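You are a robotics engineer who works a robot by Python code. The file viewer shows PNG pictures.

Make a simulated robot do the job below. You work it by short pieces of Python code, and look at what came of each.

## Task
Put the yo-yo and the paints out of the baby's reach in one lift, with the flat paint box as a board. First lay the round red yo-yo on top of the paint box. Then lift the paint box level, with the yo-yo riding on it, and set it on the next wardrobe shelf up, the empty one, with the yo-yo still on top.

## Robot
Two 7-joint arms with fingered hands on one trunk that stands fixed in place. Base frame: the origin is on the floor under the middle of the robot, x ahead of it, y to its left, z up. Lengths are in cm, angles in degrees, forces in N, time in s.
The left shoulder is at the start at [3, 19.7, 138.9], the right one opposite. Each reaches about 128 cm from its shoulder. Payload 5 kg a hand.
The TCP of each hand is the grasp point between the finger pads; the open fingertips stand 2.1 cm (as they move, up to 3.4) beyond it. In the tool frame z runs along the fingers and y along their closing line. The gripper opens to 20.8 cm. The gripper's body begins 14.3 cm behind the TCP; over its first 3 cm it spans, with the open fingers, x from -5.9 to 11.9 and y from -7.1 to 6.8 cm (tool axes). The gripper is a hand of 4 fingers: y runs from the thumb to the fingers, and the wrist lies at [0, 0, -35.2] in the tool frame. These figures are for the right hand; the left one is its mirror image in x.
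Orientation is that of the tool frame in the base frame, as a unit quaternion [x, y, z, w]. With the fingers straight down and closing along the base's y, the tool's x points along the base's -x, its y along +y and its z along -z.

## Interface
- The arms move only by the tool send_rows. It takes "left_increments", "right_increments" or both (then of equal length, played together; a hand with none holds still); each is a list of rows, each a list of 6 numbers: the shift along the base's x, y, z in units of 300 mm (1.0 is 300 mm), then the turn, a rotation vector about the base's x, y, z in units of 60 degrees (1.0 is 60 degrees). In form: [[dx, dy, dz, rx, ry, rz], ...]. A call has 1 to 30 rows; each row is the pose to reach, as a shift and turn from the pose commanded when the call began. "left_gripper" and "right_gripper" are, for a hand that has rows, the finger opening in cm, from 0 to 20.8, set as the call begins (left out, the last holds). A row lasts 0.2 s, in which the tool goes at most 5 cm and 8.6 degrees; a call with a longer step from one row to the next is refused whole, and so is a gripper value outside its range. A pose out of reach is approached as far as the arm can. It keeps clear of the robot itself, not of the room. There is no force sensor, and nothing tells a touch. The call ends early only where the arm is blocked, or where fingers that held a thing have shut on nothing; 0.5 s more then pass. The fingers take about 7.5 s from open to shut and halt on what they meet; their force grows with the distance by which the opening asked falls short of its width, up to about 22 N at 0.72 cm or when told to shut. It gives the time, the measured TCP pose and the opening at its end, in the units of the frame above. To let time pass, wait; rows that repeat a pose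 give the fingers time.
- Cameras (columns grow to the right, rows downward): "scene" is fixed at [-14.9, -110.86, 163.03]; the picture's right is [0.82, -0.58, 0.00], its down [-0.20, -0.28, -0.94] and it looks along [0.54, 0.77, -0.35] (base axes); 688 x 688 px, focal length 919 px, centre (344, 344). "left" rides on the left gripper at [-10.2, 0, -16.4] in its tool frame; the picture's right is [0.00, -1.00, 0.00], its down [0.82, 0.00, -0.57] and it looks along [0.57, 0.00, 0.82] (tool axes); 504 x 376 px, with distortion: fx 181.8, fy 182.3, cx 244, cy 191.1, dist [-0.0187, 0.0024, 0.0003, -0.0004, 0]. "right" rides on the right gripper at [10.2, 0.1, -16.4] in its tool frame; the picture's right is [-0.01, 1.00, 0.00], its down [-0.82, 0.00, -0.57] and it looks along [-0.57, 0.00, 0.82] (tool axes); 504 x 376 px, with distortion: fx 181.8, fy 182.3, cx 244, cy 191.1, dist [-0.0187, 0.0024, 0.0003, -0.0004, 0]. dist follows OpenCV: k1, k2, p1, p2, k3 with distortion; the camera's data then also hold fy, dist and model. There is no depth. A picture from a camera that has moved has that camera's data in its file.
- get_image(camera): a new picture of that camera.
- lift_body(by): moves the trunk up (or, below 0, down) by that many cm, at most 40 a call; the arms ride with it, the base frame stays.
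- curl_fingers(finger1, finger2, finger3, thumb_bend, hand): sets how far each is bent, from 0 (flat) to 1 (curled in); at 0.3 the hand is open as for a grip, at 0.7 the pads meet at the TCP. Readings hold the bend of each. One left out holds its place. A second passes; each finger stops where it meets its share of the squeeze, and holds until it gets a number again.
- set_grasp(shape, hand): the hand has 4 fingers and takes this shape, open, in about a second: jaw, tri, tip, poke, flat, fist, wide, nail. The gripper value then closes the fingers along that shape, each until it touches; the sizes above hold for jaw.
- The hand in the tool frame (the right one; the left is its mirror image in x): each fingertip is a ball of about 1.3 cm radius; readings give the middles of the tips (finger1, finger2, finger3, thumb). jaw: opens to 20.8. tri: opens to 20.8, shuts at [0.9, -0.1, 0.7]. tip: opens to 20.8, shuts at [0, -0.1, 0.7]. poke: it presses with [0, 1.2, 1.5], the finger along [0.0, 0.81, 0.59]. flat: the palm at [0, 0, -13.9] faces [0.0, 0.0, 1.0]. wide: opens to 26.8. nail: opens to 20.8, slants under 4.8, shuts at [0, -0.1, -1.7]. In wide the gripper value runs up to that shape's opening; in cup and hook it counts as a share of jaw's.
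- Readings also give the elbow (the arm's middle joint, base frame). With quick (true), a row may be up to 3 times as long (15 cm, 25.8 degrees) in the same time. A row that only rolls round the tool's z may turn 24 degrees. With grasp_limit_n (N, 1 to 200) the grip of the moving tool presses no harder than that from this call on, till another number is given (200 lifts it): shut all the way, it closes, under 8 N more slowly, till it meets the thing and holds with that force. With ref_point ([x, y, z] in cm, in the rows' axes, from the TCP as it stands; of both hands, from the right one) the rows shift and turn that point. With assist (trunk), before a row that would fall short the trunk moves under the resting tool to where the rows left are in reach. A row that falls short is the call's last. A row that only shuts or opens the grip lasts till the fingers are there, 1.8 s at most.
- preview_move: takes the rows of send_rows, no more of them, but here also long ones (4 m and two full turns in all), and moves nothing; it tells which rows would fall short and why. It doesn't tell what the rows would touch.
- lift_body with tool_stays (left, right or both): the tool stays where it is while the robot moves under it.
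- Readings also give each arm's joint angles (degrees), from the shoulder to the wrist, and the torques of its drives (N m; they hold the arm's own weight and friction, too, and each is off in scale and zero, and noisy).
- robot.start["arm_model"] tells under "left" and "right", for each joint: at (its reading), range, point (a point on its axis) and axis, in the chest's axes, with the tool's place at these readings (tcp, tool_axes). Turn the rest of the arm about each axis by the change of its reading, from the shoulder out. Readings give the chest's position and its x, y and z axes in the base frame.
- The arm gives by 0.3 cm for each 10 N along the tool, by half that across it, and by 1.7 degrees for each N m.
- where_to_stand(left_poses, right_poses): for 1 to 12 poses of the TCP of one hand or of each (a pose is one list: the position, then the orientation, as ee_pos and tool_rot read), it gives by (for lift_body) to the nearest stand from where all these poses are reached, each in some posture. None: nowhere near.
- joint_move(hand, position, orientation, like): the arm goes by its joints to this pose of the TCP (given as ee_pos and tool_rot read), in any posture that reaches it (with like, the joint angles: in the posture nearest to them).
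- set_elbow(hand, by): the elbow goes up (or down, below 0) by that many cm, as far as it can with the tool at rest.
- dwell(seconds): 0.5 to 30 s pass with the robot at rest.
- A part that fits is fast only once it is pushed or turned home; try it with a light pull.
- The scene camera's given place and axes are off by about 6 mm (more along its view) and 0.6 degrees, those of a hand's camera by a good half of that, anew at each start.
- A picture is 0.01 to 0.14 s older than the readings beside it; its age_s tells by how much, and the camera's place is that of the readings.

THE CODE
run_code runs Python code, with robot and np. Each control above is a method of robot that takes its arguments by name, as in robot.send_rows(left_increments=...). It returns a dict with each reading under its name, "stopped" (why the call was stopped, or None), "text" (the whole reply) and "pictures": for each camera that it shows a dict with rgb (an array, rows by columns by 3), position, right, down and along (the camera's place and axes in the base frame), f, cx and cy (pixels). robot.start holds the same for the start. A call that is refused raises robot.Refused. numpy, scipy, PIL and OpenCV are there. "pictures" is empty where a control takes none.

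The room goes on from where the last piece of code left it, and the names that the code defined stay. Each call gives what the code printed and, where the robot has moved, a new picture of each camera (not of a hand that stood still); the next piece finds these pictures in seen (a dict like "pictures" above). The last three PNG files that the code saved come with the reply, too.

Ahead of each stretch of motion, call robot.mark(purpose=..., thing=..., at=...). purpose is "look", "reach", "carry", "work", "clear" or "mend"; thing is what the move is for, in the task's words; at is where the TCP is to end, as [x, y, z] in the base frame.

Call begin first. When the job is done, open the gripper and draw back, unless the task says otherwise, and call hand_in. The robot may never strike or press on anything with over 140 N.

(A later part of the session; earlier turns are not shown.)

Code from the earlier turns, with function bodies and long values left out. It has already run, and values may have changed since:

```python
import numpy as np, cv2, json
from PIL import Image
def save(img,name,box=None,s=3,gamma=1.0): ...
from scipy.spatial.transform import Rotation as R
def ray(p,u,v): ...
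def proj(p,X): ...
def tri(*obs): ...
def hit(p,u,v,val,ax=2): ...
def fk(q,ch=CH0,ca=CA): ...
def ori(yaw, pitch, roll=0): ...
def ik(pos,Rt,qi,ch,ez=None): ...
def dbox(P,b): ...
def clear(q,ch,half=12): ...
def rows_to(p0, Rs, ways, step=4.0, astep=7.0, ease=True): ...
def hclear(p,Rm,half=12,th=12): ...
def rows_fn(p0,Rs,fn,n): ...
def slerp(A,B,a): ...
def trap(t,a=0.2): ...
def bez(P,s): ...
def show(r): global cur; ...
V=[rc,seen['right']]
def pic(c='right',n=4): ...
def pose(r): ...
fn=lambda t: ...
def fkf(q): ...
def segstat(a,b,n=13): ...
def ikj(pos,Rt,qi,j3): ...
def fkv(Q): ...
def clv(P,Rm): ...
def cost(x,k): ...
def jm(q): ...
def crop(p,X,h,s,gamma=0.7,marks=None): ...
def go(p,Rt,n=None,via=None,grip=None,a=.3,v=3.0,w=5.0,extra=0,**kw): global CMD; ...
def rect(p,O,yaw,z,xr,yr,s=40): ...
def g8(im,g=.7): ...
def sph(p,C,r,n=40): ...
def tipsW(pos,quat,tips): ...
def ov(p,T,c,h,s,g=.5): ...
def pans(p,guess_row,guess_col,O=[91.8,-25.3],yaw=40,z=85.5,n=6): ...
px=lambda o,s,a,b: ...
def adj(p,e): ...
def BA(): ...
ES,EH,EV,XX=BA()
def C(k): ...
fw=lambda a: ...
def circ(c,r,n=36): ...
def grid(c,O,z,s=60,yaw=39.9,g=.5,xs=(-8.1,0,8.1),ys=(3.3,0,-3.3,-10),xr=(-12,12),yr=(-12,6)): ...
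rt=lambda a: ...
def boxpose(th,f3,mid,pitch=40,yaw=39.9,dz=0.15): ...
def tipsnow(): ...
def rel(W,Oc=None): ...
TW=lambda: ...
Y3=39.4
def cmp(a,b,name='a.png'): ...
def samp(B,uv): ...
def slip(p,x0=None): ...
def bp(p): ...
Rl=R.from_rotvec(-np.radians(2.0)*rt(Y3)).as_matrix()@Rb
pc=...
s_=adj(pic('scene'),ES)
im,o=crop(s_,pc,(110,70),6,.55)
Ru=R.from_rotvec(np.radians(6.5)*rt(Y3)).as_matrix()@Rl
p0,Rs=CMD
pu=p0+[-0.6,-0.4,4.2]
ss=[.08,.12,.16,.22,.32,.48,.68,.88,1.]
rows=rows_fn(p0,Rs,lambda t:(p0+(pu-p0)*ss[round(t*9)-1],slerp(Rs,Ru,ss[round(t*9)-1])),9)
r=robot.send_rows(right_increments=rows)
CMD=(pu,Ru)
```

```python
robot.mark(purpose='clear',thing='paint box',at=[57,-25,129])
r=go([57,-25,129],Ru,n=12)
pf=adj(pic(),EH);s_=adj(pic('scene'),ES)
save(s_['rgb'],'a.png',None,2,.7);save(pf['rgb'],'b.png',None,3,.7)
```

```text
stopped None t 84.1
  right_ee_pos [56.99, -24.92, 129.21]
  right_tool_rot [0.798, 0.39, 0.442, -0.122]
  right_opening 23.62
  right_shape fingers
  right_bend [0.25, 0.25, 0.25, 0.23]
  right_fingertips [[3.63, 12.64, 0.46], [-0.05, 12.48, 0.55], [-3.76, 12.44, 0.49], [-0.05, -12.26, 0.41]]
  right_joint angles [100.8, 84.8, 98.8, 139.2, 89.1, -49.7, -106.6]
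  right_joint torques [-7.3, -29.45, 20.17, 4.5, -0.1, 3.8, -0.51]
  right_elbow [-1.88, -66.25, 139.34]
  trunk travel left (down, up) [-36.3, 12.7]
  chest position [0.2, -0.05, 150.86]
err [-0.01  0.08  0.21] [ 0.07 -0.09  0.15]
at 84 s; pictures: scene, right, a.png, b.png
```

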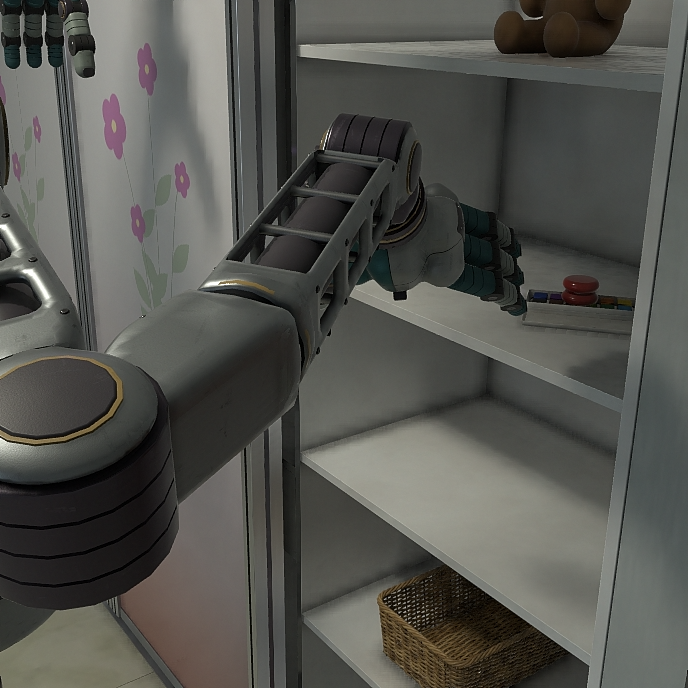

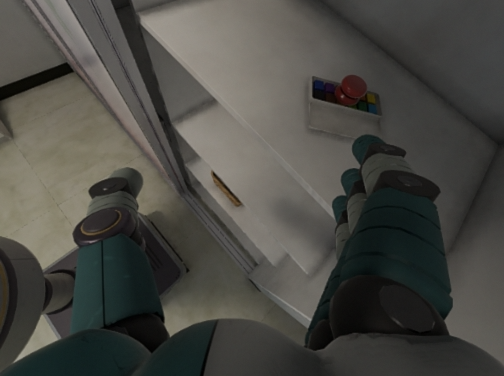

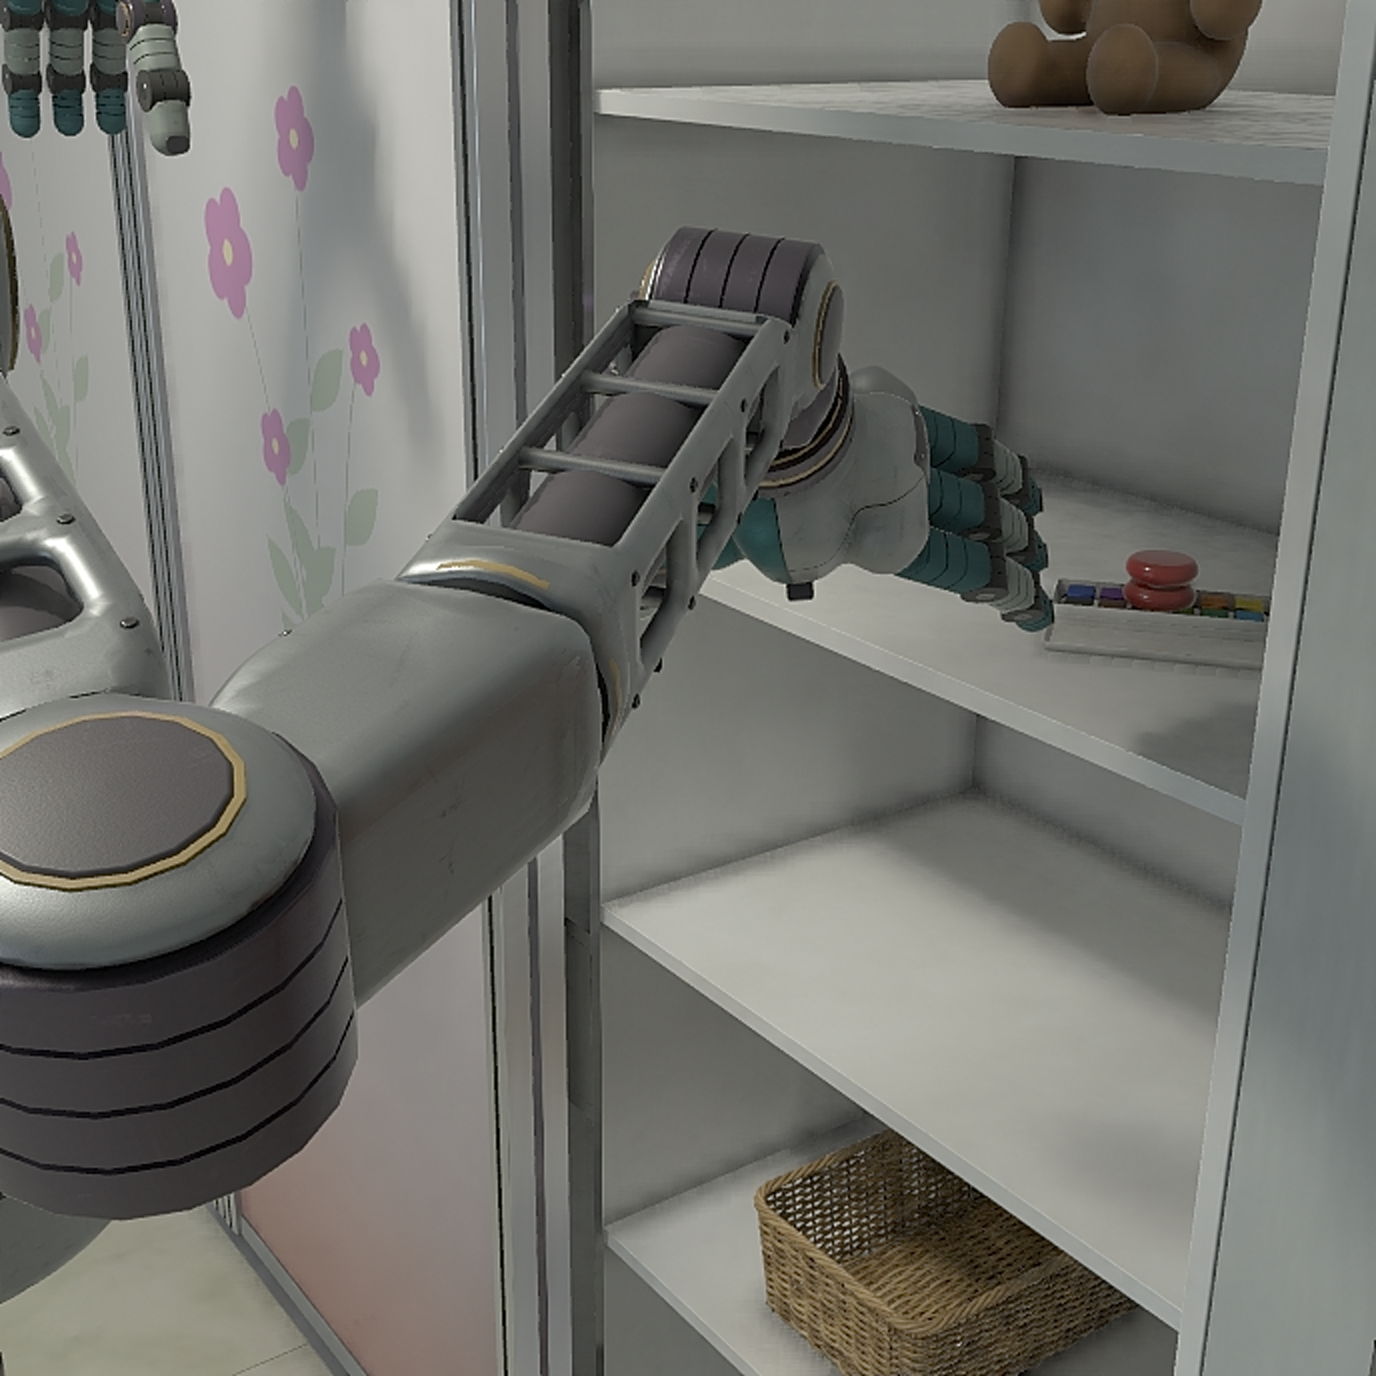

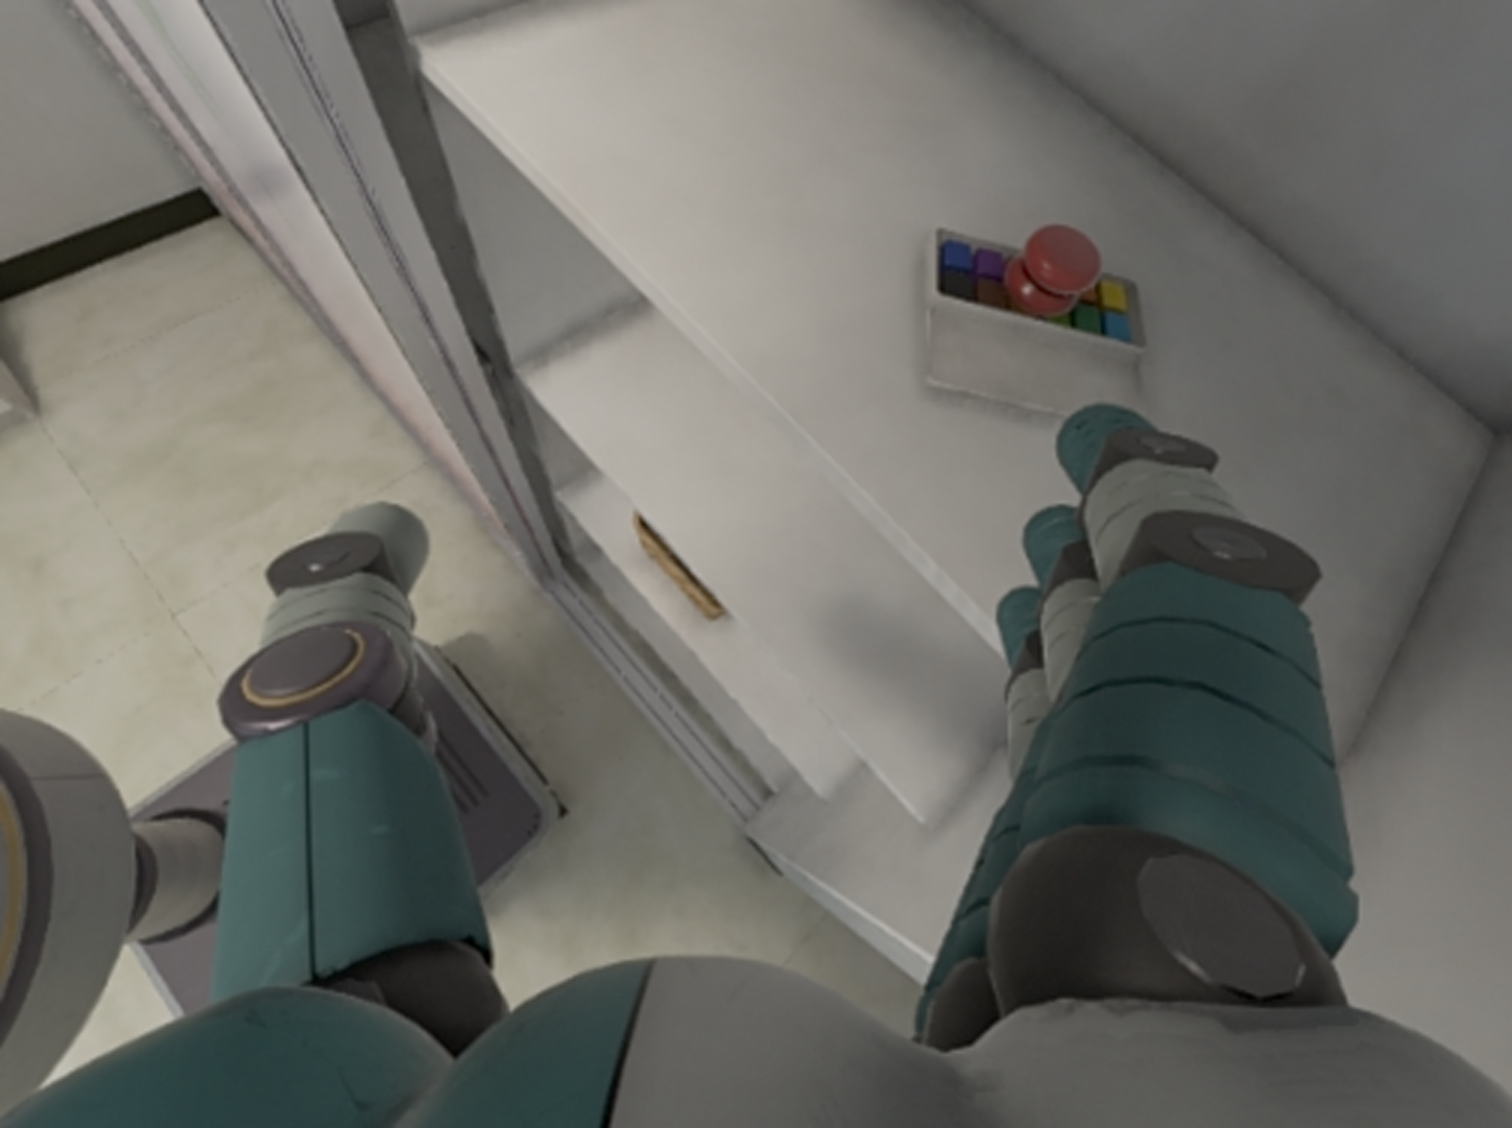

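Request:
hand_in()

```text
Handed in.
```

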